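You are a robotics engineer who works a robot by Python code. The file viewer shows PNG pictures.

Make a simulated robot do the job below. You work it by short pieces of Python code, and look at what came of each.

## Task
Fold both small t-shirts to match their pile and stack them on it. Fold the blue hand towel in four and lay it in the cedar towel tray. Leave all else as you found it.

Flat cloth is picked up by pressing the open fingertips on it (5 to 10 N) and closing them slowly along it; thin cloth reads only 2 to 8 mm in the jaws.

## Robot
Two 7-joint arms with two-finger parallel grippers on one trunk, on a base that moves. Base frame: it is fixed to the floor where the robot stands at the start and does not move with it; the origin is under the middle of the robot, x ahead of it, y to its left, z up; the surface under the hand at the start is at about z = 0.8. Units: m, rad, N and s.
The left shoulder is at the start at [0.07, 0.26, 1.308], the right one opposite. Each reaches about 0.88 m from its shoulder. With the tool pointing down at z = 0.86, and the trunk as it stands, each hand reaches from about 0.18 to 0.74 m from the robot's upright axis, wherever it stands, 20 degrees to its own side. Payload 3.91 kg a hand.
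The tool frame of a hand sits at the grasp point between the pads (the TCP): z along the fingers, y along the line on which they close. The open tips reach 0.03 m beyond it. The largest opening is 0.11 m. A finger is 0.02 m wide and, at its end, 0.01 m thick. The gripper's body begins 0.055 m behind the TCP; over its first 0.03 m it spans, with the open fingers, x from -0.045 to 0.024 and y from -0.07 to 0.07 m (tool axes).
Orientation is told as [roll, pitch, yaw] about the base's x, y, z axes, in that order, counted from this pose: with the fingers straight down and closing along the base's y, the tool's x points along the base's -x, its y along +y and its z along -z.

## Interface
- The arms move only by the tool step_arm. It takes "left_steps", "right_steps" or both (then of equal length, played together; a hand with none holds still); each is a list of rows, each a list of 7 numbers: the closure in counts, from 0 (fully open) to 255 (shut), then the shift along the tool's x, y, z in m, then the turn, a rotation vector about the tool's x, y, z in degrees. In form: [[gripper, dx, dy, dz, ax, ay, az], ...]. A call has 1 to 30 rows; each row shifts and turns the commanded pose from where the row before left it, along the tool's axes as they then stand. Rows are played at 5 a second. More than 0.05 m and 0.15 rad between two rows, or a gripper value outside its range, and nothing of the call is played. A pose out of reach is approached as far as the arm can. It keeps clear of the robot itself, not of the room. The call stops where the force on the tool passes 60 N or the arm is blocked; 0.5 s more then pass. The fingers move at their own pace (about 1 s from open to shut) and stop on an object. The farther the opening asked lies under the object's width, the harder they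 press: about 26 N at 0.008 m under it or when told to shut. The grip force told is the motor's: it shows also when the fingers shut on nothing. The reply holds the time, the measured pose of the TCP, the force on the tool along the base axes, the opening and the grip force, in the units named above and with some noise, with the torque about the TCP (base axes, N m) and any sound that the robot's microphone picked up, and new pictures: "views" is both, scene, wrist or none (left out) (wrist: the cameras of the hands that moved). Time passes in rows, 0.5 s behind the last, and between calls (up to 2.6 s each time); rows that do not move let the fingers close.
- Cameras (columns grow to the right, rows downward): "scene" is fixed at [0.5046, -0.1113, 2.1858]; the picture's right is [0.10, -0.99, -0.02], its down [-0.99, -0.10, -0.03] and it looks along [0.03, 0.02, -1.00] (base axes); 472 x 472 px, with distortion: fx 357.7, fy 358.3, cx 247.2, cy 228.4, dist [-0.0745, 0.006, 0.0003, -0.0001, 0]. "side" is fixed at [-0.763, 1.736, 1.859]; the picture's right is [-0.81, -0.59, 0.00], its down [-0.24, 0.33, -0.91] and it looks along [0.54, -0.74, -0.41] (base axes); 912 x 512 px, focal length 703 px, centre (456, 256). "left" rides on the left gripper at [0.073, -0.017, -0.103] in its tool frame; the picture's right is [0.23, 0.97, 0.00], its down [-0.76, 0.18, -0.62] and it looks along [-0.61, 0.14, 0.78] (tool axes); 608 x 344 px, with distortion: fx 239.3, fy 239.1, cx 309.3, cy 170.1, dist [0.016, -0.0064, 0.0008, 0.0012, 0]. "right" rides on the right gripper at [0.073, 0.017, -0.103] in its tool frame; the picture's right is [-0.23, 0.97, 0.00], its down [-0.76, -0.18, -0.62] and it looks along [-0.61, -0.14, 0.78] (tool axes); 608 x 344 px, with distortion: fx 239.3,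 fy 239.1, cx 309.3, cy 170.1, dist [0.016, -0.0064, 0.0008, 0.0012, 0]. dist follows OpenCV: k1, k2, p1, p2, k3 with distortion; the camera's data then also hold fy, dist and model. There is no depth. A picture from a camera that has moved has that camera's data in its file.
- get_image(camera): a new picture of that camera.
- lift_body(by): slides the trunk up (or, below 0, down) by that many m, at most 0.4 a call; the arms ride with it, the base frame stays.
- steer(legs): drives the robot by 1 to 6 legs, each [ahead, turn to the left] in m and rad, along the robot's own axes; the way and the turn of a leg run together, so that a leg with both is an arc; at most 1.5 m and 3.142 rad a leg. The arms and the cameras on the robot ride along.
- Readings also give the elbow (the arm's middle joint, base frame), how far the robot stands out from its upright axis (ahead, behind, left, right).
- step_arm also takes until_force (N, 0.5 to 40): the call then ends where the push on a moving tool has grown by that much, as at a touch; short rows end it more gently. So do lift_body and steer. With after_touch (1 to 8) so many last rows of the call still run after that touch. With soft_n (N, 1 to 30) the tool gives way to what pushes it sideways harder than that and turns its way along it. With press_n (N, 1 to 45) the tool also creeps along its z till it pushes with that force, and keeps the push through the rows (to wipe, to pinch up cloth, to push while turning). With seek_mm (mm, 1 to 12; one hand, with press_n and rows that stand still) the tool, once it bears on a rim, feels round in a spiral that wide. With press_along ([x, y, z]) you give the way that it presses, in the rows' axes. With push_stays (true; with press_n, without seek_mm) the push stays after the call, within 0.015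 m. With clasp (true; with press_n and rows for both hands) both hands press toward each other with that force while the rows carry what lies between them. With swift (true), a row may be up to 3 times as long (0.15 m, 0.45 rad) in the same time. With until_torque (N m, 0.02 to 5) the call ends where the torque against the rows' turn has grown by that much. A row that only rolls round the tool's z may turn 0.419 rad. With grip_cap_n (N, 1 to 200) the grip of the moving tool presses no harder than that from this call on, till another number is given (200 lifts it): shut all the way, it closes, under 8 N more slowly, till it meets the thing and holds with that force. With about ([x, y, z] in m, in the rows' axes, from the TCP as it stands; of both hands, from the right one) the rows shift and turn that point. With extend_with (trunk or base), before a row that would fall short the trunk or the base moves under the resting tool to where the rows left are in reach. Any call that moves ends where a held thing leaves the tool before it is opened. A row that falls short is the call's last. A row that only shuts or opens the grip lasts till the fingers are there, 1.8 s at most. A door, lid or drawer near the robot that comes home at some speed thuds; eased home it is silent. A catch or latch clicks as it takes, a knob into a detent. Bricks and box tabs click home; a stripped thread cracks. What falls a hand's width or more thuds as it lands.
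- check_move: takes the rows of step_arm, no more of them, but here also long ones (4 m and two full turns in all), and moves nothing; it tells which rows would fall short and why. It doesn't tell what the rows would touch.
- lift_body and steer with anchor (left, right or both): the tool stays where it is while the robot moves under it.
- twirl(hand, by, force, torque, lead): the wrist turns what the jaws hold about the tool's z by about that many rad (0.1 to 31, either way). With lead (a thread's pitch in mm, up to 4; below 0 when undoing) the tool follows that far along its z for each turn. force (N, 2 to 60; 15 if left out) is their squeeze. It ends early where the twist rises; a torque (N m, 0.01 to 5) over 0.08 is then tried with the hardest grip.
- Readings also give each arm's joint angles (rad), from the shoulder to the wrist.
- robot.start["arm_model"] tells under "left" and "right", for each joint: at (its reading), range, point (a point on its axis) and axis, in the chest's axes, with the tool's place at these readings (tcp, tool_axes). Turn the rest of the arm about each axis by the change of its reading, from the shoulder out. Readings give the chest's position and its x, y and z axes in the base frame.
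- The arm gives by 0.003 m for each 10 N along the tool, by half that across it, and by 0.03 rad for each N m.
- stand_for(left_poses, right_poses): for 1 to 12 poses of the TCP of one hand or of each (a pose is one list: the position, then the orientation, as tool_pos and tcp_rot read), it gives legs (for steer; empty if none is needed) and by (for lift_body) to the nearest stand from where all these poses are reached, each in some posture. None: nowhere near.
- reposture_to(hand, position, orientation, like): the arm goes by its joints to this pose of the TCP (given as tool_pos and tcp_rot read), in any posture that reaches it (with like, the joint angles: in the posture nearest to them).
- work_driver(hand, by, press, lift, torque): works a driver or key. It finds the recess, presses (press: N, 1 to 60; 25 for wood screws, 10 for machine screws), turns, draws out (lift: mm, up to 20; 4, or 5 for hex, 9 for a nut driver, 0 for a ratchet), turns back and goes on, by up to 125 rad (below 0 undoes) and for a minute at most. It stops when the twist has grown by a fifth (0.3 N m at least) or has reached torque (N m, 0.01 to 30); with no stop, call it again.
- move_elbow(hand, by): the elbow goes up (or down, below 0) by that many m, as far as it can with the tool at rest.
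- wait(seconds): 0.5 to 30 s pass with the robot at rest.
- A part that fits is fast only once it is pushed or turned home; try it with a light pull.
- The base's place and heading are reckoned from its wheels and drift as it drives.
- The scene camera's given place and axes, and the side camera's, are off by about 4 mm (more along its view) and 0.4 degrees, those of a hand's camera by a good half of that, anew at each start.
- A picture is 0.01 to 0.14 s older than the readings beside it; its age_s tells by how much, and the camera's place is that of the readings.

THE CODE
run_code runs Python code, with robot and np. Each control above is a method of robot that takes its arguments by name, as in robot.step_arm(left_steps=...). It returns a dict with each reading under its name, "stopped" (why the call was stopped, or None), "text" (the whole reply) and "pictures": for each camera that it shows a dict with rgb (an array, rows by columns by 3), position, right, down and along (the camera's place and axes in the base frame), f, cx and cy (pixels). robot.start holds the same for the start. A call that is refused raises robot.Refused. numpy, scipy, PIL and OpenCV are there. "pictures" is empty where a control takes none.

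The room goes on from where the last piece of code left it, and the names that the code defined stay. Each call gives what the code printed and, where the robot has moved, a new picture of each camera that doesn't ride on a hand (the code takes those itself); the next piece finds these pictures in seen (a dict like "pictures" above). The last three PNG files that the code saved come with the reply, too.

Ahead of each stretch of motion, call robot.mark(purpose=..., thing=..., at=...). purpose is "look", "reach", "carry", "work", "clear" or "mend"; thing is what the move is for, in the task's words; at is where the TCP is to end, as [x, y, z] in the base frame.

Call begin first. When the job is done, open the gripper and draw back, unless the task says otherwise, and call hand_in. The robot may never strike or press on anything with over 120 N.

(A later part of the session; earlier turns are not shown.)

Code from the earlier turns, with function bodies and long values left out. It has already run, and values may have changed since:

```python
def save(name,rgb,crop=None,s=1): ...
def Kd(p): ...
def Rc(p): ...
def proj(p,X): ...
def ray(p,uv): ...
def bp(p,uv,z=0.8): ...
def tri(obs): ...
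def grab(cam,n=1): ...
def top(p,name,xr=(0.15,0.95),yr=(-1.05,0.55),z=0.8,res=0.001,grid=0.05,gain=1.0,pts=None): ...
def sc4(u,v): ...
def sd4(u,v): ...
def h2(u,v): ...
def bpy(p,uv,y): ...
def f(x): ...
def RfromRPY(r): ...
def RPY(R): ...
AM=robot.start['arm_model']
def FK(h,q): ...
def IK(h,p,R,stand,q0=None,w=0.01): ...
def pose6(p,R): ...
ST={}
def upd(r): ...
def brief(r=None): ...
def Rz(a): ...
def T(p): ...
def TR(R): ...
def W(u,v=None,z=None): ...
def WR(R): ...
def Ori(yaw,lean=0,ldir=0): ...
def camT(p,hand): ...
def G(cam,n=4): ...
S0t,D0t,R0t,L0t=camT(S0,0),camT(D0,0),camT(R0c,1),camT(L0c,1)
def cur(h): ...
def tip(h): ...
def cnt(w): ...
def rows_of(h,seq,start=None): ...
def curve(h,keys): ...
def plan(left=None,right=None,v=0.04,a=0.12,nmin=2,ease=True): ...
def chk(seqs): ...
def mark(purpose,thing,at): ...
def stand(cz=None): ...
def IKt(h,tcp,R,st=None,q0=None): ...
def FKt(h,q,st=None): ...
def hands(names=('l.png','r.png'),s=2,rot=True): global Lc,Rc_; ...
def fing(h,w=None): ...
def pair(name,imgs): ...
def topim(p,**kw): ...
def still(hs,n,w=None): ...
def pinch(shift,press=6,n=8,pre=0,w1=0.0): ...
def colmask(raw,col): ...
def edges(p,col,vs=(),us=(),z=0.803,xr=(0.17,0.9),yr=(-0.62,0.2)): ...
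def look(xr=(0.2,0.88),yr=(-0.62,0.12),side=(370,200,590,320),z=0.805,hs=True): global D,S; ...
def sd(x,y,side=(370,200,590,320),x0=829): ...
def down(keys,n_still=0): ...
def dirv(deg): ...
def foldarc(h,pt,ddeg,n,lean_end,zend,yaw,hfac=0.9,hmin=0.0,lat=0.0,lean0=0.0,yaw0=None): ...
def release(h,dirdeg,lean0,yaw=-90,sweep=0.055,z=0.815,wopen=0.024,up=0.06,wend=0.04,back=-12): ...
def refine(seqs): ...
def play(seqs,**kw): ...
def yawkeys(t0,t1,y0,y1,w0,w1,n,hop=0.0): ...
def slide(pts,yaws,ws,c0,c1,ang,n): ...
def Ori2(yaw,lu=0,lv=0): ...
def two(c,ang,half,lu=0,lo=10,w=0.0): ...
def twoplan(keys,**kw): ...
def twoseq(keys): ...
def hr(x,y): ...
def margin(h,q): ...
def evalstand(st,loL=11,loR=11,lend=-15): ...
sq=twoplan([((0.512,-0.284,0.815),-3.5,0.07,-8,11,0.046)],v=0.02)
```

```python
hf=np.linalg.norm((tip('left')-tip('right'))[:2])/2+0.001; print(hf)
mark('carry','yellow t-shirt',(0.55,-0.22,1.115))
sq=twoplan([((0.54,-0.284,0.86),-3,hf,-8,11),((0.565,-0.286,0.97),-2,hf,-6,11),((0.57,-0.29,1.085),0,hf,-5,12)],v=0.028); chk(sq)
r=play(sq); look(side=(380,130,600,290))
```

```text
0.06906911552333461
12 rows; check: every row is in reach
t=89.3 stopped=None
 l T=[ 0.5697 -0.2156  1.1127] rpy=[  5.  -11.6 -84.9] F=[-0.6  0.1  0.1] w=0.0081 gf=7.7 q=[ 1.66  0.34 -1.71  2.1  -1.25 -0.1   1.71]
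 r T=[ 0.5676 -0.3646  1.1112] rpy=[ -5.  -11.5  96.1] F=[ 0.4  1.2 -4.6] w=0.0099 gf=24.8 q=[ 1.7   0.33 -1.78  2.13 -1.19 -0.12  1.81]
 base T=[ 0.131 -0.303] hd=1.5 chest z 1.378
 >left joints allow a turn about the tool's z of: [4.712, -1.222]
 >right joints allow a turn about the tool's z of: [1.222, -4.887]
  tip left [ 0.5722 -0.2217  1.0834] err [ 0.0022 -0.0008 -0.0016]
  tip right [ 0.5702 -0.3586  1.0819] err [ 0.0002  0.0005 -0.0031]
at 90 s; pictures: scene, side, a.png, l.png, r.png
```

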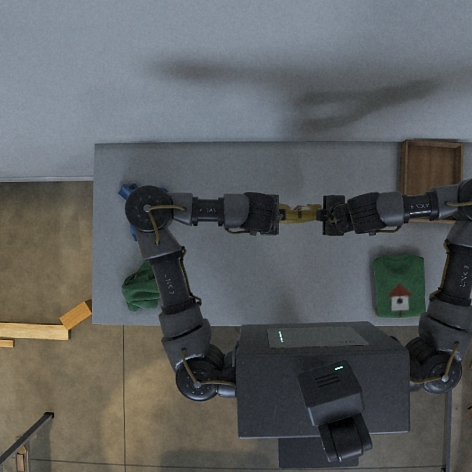

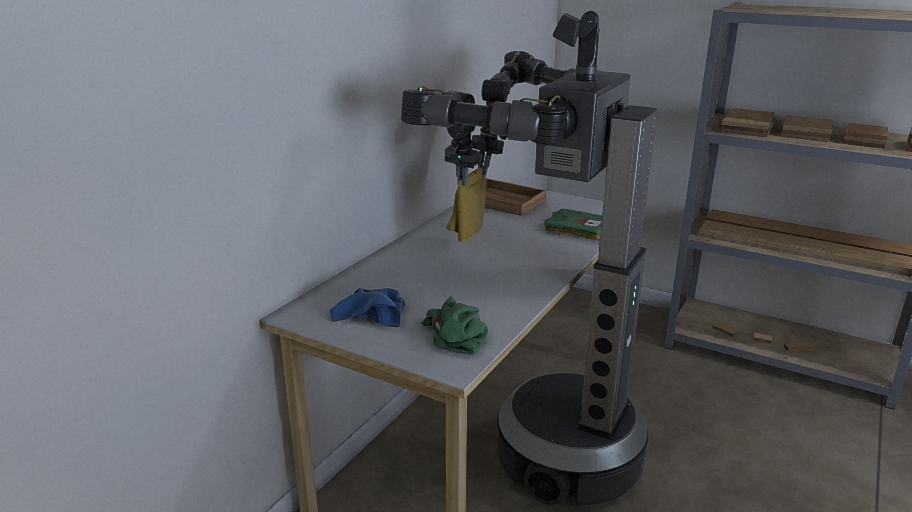

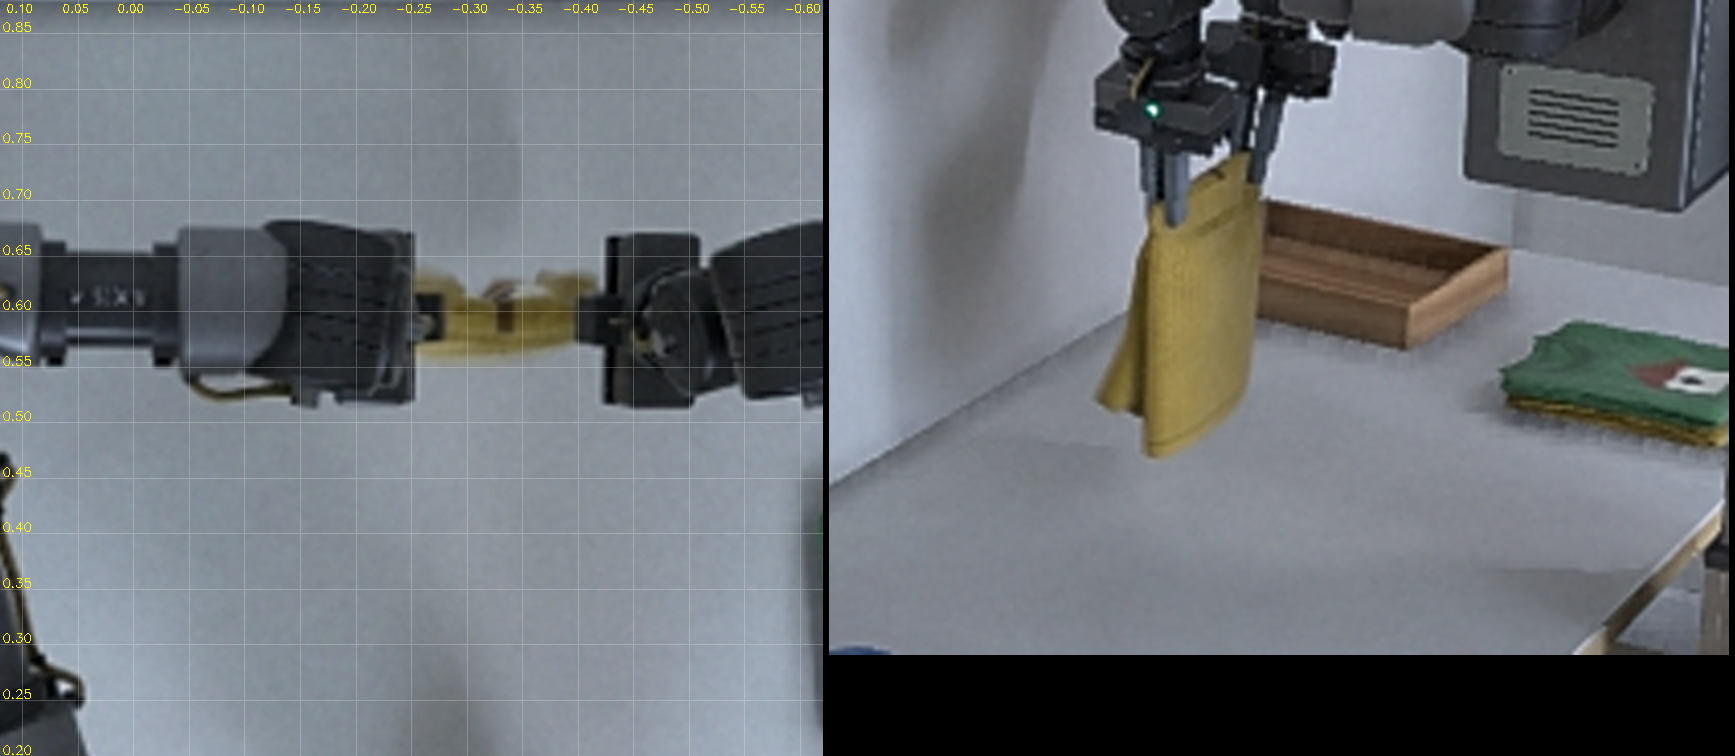

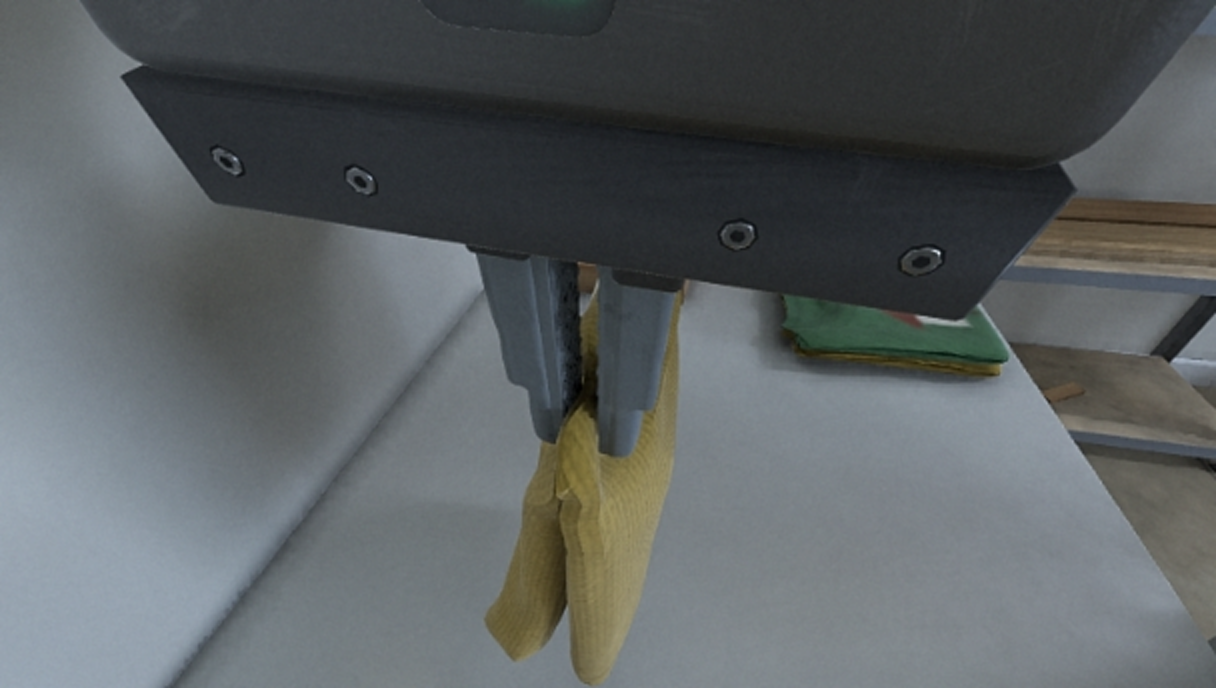

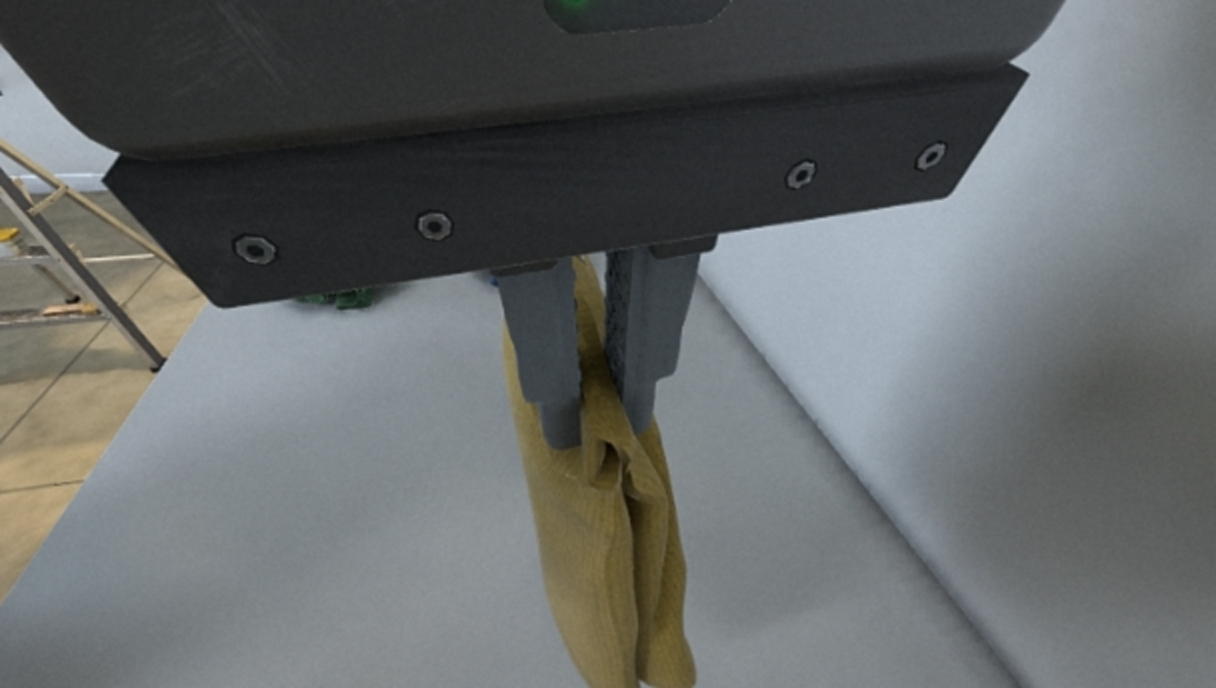

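```python
sdx=(380,130,600,290)
print('hem left',bpy(D,sd(1155,458,sdx),-0.197).round(3),'shoulder left',bpy(D,sd(1097,400,sdx),-0.205).round(3))
print(tri([(D,sd(1155,458,sdx)),(Lc,hr(592,686))]), tri([(D,sd(1097,400,sdx)),(Lc,hr(485,620))]))
res=[]
for u in (-0.16,-0.1,-0.04):
  for v in (-0.35,-0.45,-0.55,-0.65):
    b=np.degrees(np.arctan2(-0.706-v,0.30-u))
    for dh in (-8,0,6):
        st=(u,v,b+dh,1.378); w,o=evalstand(st); m=min(margin(h,q).min() for h,q in zip(['left','right']*3,o)); res.append((round(m,2),round(w,3),np.round(st,2).tolist()))
for x in sorted(res,key=lambda x:-x[0]+10*x[1])[:14]: print(x)
```

```text
hem left [ 0.567 -0.197  0.876] shoulder left [ 0.63  -0.205  0.915]
(array([ 0.57689783, -0.21039801,  0.86930248]), [array([-0.6,  0. ]), array([-1.7,  0.7])]) (array([ 0.63914136, -0.21673636,  0.90967355]), [array([-0.4, -0.1]), array([-1.3,  0.3])])
(np.float64(0.29), np.float64(0.0), [-0.16, -0.55, -18.73, 1.38])
(np.float64(0.29), np.float64(0.0), [-0.16, -0.55, -12.73, 1.38])
(np.float64(0.26), np.float64(0.0), [-0.16, -0.65, -6.94, 1.38])
(np.float64(0.26), np.float64(0.0), [-0.16, -0.65, -0.94, 1.38])
(np.float64(0.26), np.float64(0.0), [-0.1, -0.55, -21.31, 1.38])
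(np.float64(0.26), np.float64(0.0), [-0.1, -0.65, -1.97, 1.38])
(np.float64(0.24), np.float64(0.0), [-0.16, -0.65, -14.94, 1.38])
(np.float64(0.24), np.float64(0.0), [-0.1, -0.65, -7.97, 1.38])
(np.float64(0.23), np.float64(0.0), [-0.1, -0.45, -32.62, 1.38])
(np.float64(0.22), np.float64(0.0), [-0.16, -0.45, -23.1, 1.38])
(np.float64(0.22), np.float64(0.0), [-0.1, -0.55, -29.31, 1.38])
(np.float64(0.21), np.float64(0.0), [-0.1, -0.55, -15.31, 1.38])
(np.float64(0.2), np.float64(0.0), [-0.1, -0.65, -15.97, 1.38])
(np.float64(0.16), np.float64(0.0), [-0.1, -0.45, -26.62, 1.38])
at 90 s; pictures: none, as the robot has not moved
```

```python
def goto_back(u,v,hd):
    s=stand(); d=np.array([s[0]-u,s[1]-v]); a=np.arctan2(d[1],d[0])
    return [[0,float(a-np.radians(s[2]))],[-float(np.linalg.norm(d)),0],[0,float(np.radians(hd)-a)]]
legs=goto_back(-0.10,-0.46,-31); print(legs)
mark('carry','yellow t-shirt',(0.31,-0.62,1.11))
r=upd(robot.steer(legs=legs)); brief(); look(xr=(0.1,0.7),yr=(-0.95,-0.3),side=(450,100,670,280),z=0.838)
```

```text
[[0, 0.570281695821283], [-0.2792332503532736, 0], [0, -1.1368499965758483]]
t=97.3 stopped=None
 l T=[ 0.3237 -0.6056  1.1131] rpy=[   4.8  -11.9 -115.8] F=[-0.8  0.3 -0.3] w=0.0079 gf=6.8 q=[ 1.66  0.35 -1.71  2.1  -1.24 -0.1   1.71]
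 r T=[ 0.246  -0.7324  1.1105] rpy=[ -4.8 -11.5  65.1] F=[ 1.3  0.6 -5.3] w=0.0092 gf=23.0 q=[ 1.7   0.33 -1.78  2.13 -1.19 -0.11  1.81]
 base T=[-0.096 -0.454] hd=-29.4 chest z 1.378
at 98 s; pictures: scene, side, a.png, l.png, r.png
```

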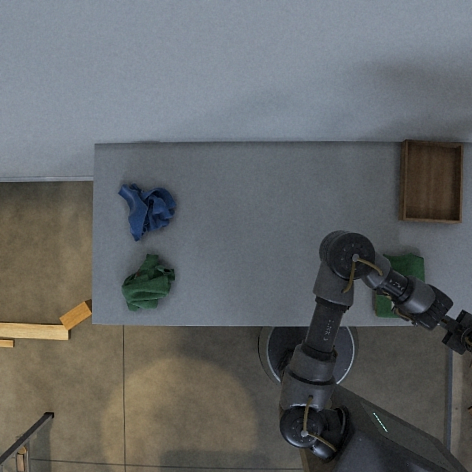

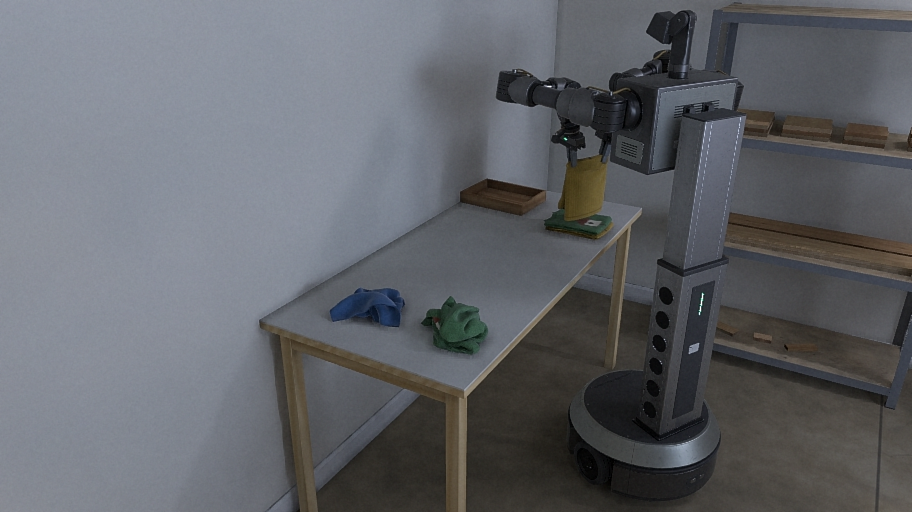

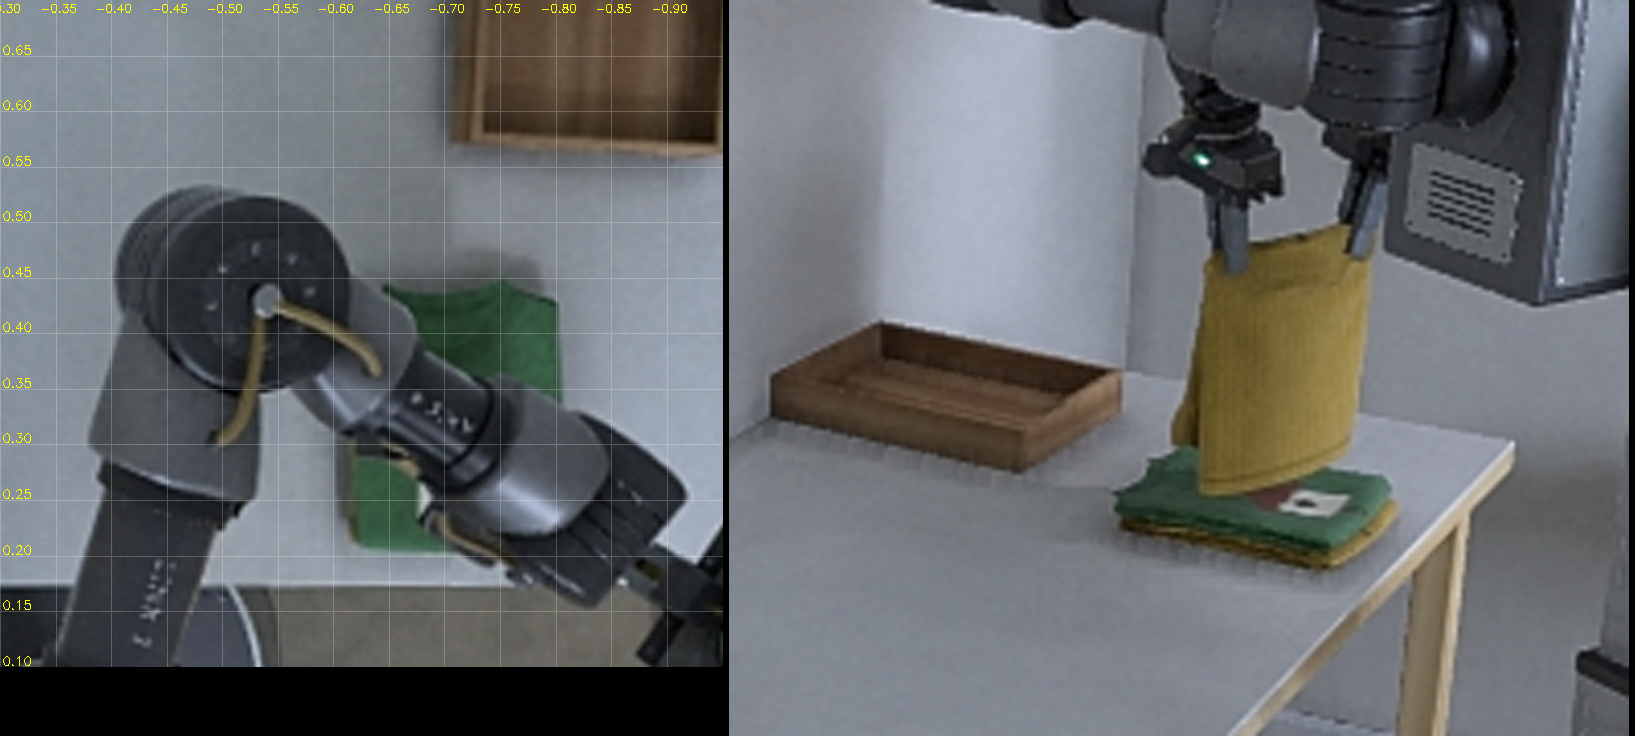

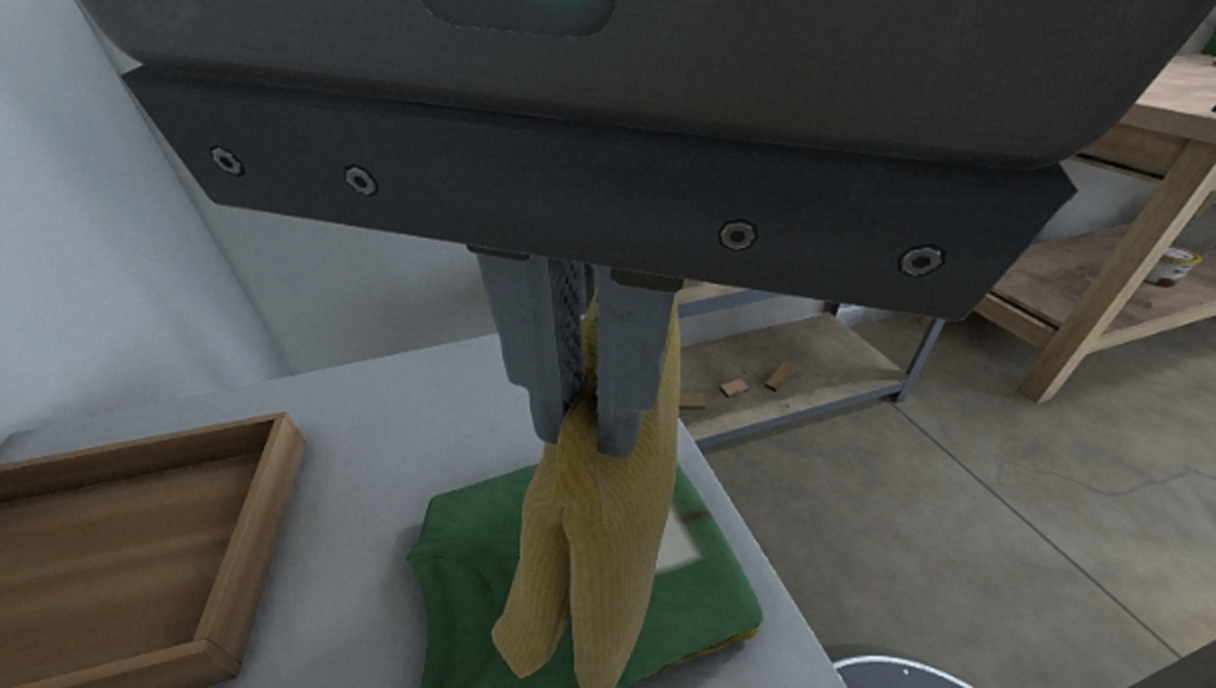

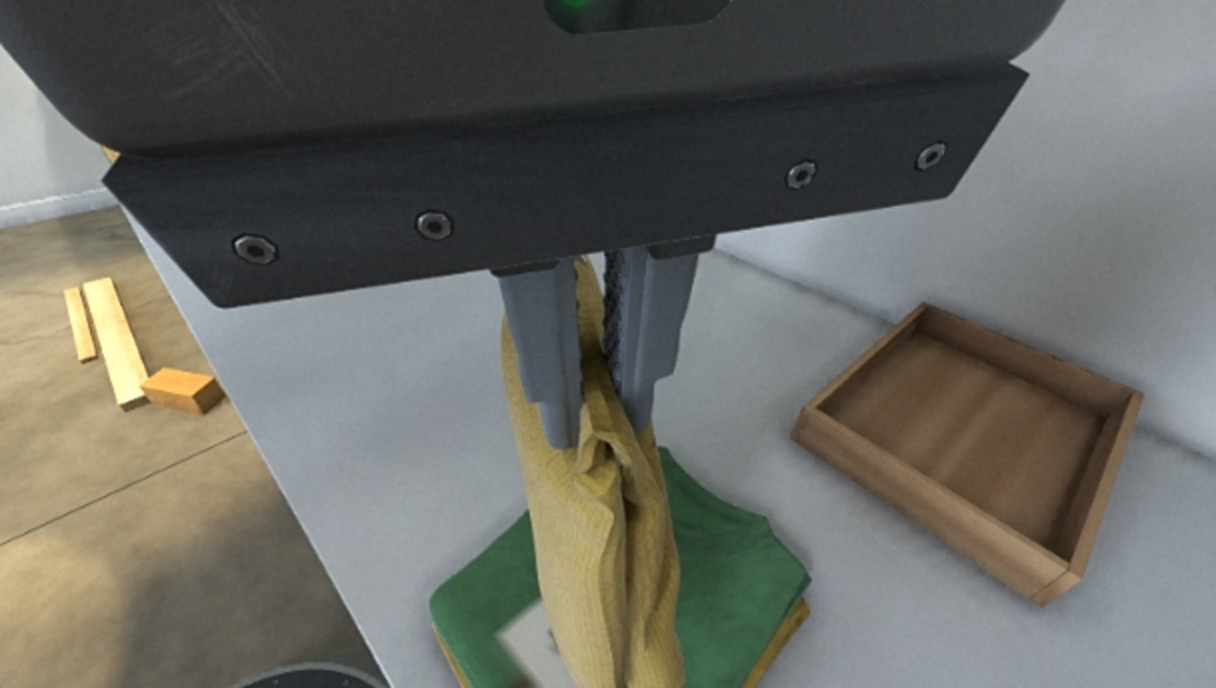

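```python
pair('a.png',[topim(c,xr=(0.12,0.92),yr=(-1.03,-0.55),res=0.0008,z=0.838,gain=g) for c,g in((S0t,1.5),(Lc,1.1),(Rc_,1.1))])
for n,a,b in (('pile colR',(407,556),(768,516)),('pile shR',(431,497),(809,577)),('tray nearR top',(287,413),(1082,580)),('tray nearL top',(207,643),(804,406)),('tray nearL bot',(240,675),(791,437)),('tray nearR bot',(304,443),(1040,605)),('foldL',(762,615),(430,601))):
    print(n,[np.round(x,3).tolist() for x in tri([(Lc,hr(*a)),(Rc_,hr(*b))])])
```

```text
pile colR [[0.447, -0.748, 0.832], [[0.6, 0.3], [0.6, -0.3]]]
pile shR [[0.425, -0.797, 0.831], [[-0.1, -0.1], [-0.2, 0.1]]]
tray nearR top [[0.56, -0.938, 0.847], [[0.7, 0.5], [1.2, -0.5]]]
tray nearL top [[0.566, -0.713, 0.855], [[0.4, 0.2], [0.3, -0.2]]]
tray nearL bot [[0.57, -0.712, 0.803], [[1.0, 0.4], [0.6, -0.4]]]
tray nearR bot [[0.56, -0.936, 0.801], [[0.3, 0.2], [0.5, -0.2]]]
foldL [[0.207, -0.617, 0.838], [[-0.0, -0.0], [-0.0, 0.0]]]
at 98 s; pictures: a.png
```

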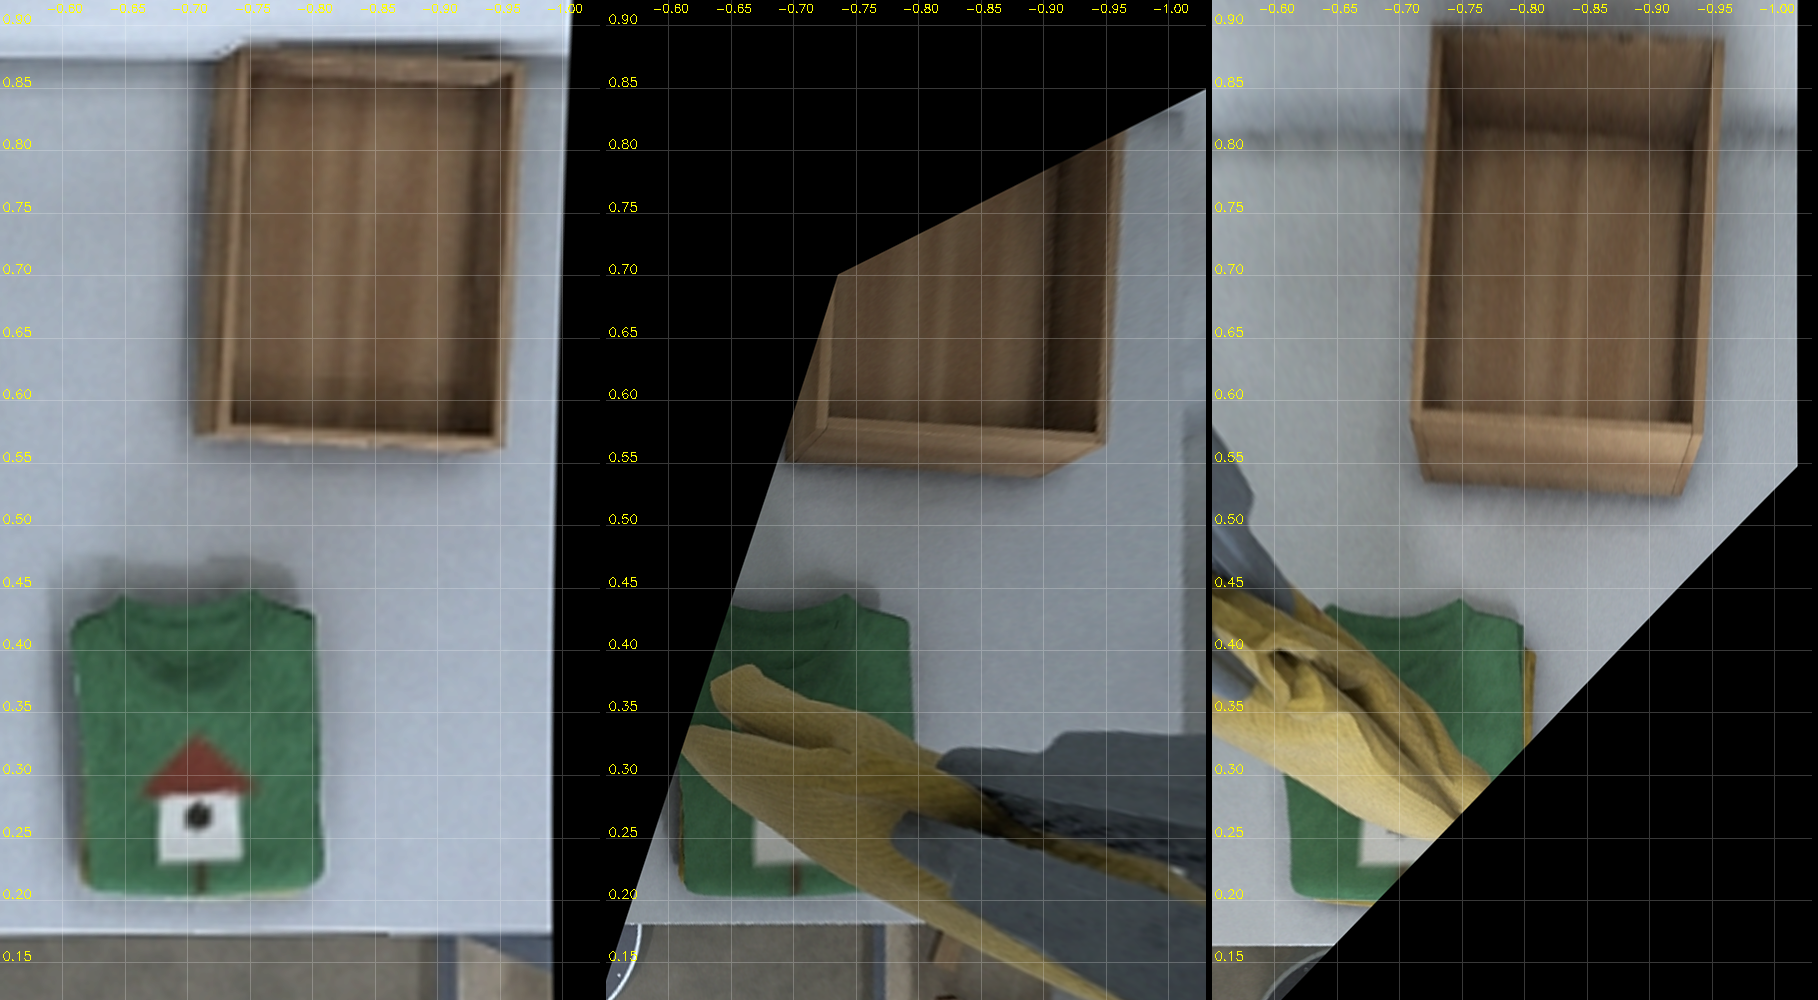

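```python
def onpile(u,z,ang=1.7,v0=-0.705): return (u,v0+(u-0.32)*np.tan(np.radians(ang)),z)
lay=[(onpile(0.452,1.075),1.7,hf,-5,12),(onpile(0.437,1.047),1.7,hf,-6,12),(onpile(0.368,1.03),1.7,hf,-12,12),(onpile(0.304,0.994),1.7,hf,-18,12),(onpile(0.256,0.939),1.7,hf,-24,12),(onpile(0.232,0.889),1.7,hf,-28,12),(onpile(0.224,0.857),1.7,hf,-30,12)]
sq=twoplan([((0.39,-0.69,1.083),-10,hf,-5,12)]+lay,v=0.025); c=chk(sq)
```

```text
24 rows; check: left hand would fall short: row 23 (row 23: joint 2, 5, 7 at its end (1 is at the shoulder); short by 0.02 m and 0.035 rad; another posture of the arm reaches the last pose; with extend_with the robot looks for a place from which the rows are in reach)
at 98 s; pictures: scene, side
```

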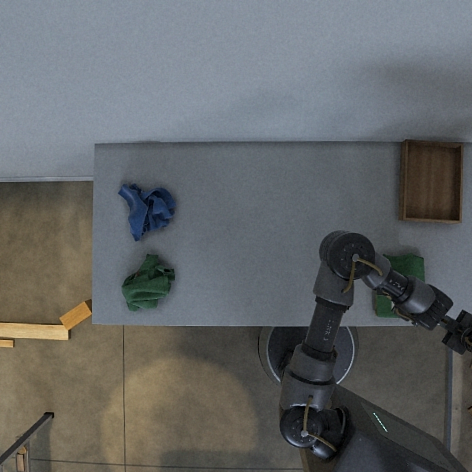

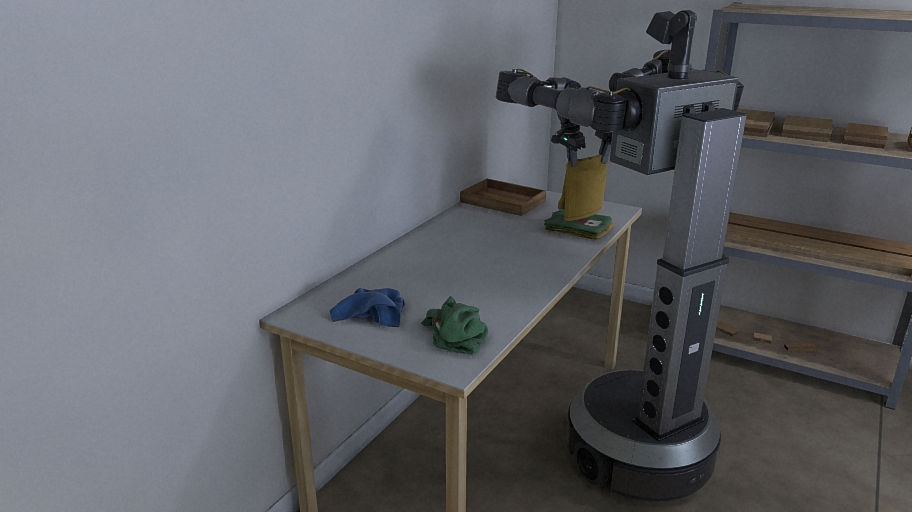

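```python
lay=[(onpile(0.438,1.072),1.7,hf,-5,12),(onpile(0.424,1.047),1.7,hf,-6,12),(onpile(0.36,1.03),1.7,hf,-10,12),(onpile(0.298,0.994),1.7,hf,-14,12),(onpile(0.251,0.939),1.7,hf,-18,12),(onpile(0.228,0.889),1.7,hf,-20,12),(onpile(0.22,0.856),1.7,hf,-21,12)]
c=chk(twoplan([((0.38,-0.69,1.083),-10,hf,-5,12)]+lay,v=0.025))
if 'every row' in c['text']:
    mark('carry','yellow t-shirt',(0.22,-0.635,0.885))
    r=play(twoplan([((0.38,-0.69,1.083),-10,hf,-5,12)]+lay[:4],v=0.022)); look(xr=(0.1,0.7),yr=(-0.95,-0.3),side=(500,140,660,260),z=0.85)
```

```text
23 rows; check: every row is in reach
t=102.2 stopped=None
 l T=[ 0.2885 -0.6305  1.0227] rpy=[ 14.2 -11.9 -84.1] F=[-0.5  0.   0.2] w=0.0079 gf=6.8 q=[ 1.61 -0.01 -2.04  2.06 -1.23 -0.48  2.59]
 r T=[ 0.2929 -0.7802  1.022 ] rpy=[-14.3 -11.8  98.9] F=[ 1.5  1.1 -6.2] w=0.0092 gf=23.2 q=[ 1.55  0.42 -1.94  1.85 -0.89 -0.17  0.82]
 base T=[-0.096 -0.454] hd=-29.4 chest z 1.379
 >left joints allow a turn about the tool's z of: [5.76, -0.349]
 >right joints allow a turn about the tool's z of: [2.269, -4.014]
  tip left [ 0.2959 -0.6364  0.9942] err [-0.0001  0.0002  0.0002]
  tip right [ 0.2999 -0.7739  0.9935] err [-0.0001  0.0008 -0.0005]
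at 102 s; pictures: scene, side, a.png, l.png, r.png
```

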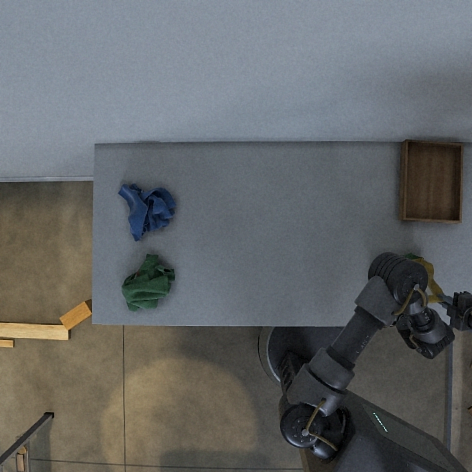

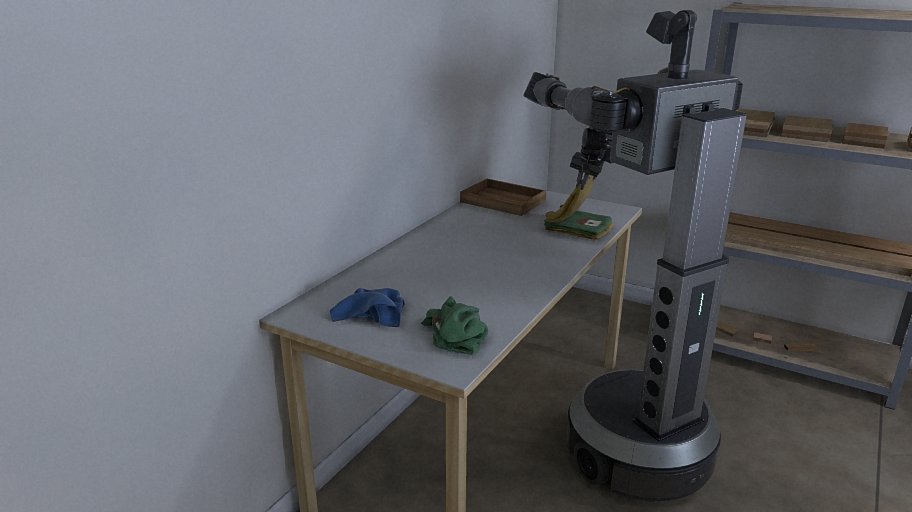

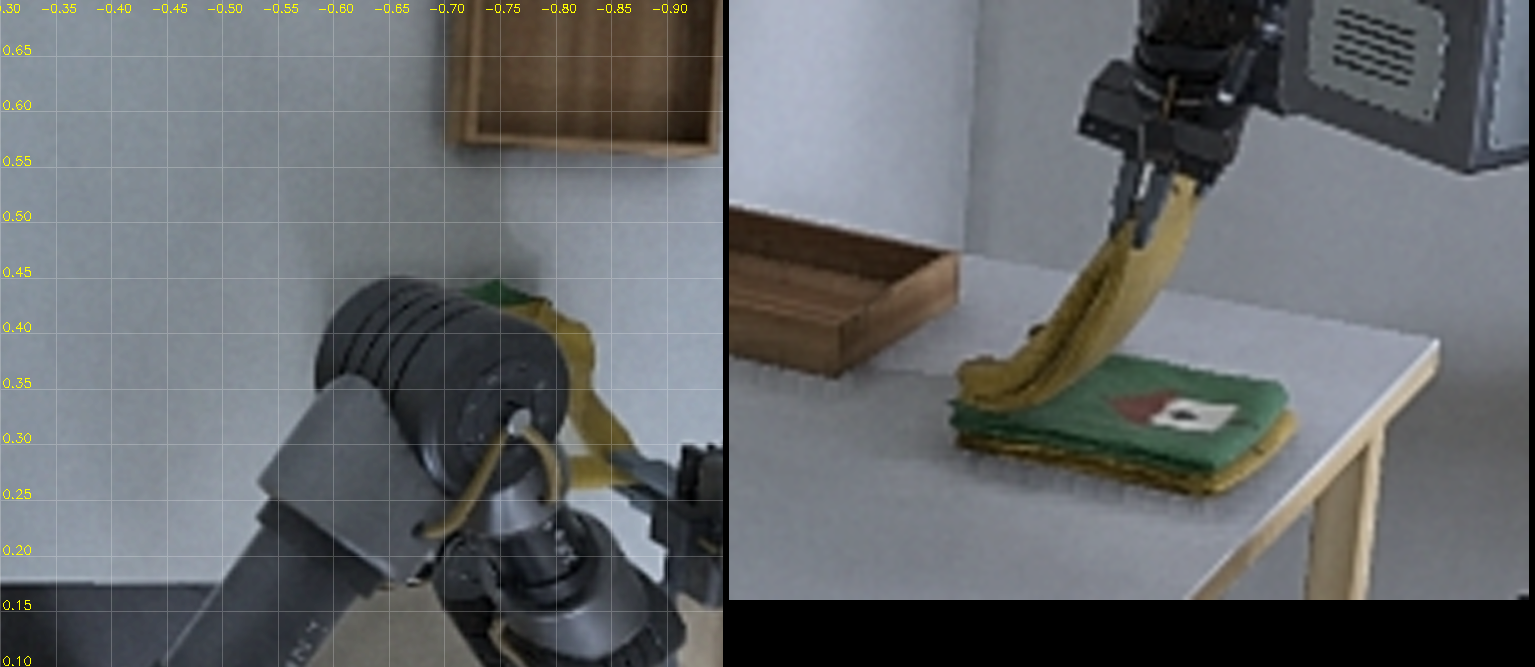

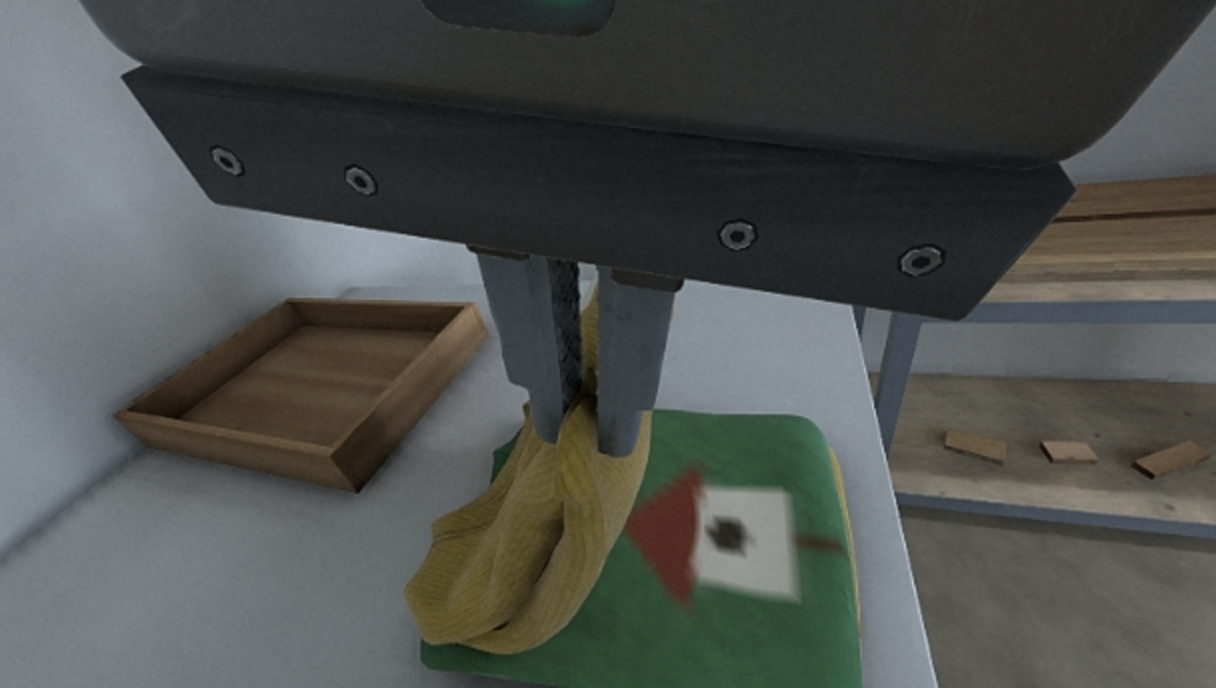

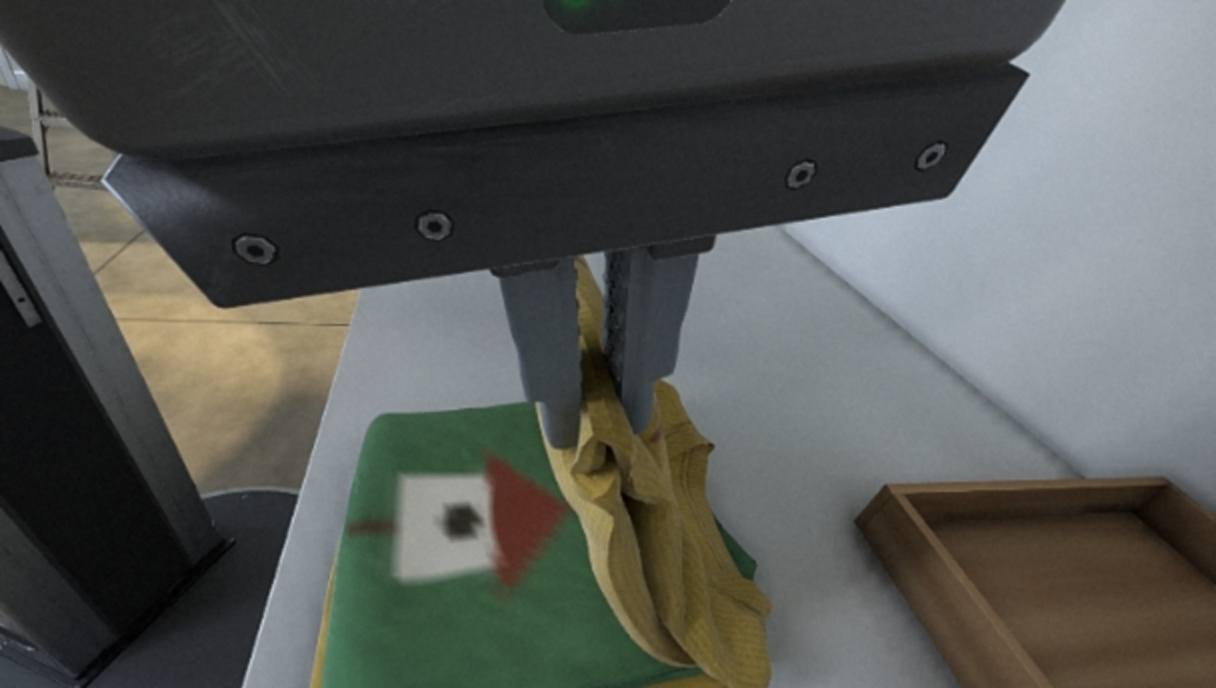

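```python
pair('a.png',[topim(c,xr=(0.15,0.5),yr=(-0.86,-0.56),res=0.0005,z=0.838,gain=g) for c,g in((Lc,1.1),(Rc_,1.1))])
```

```text
at 102 s; pictures: a.png
```

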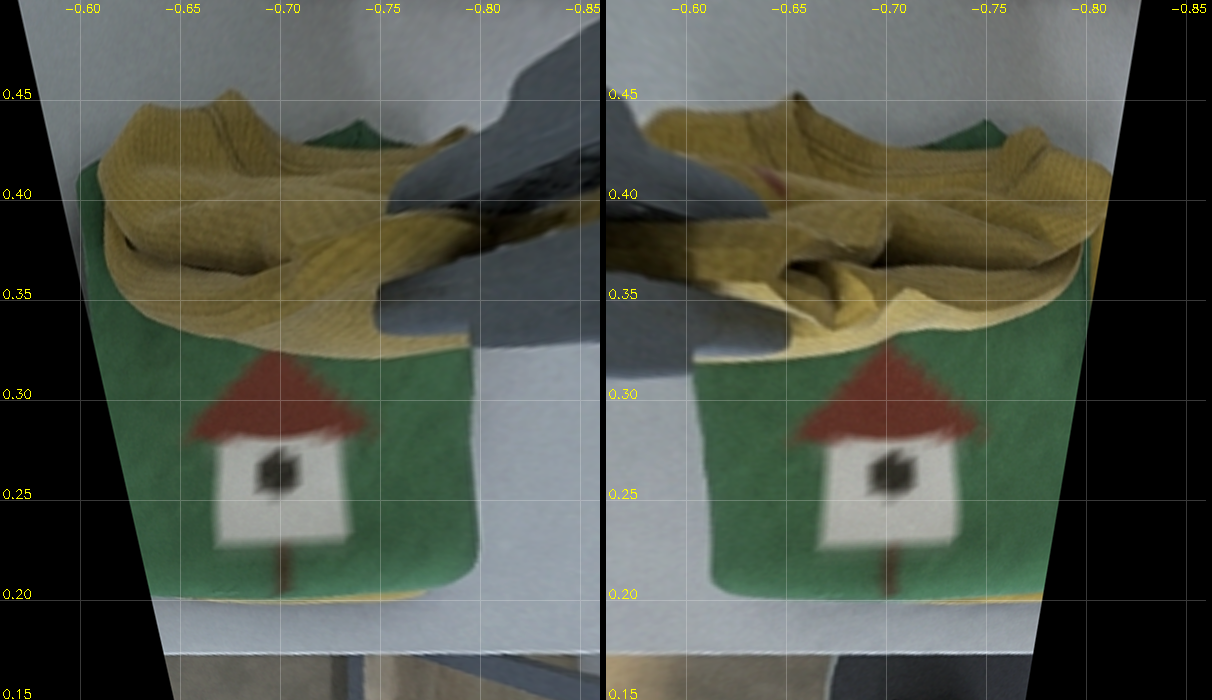

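```python
lay2=[(onpile(0.251,0.939,v0=-0.703),1.7,hf,-18,12),(onpile(0.229,0.889,v0=-0.702),1.7,hf,-20,12),(onpile(0.222,0.853,v0=-0.702),1.7,hf,-21,12)]
r=play(twoplan(lay2,v=0.022)); look(xr=(0.1,0.7),yr=(-0.95,-0.3),side=(500,140,660,260),z=0.85)
```

```text
t=104.8 stopped=None
 l T=[ 0.209  -0.6306  0.8816] rpy=[ 21.3 -11.9 -84.9] F=[-0.6 -0.5  4.4] w=0.0083 gf=7.2 q=[ 1.23 -0.28 -2.26  1.76 -1.32 -0.78  2.74]
 r T=[ 0.2129 -0.7803  0.8828] rpy=[-21.4 -11.8  99.8] F=[ 1.5  2.1 -1.5] w=0.0092 gf=22.6 q=[ 1.21  0.56 -2.06  1.87 -0.5  -0.51  0.46]
 base T=[-0.096 -0.454] hd=-29.4 chest z 1.379
 >left joints allow a turn about the tool's z of: [5.76, -0.349]
 >right joints allow a turn about the tool's z of: [2.793, -3.665]
  tip left [ 0.2198 -0.6364  0.8543] err [-0.0001 -0.0006  0.0013]
  tip right [ 0.2233 -0.7738  0.8555] err [-0.0007  0.0002  0.0025]
at 105 s; pictures: scene, side, a.png, l.png, r.png
```

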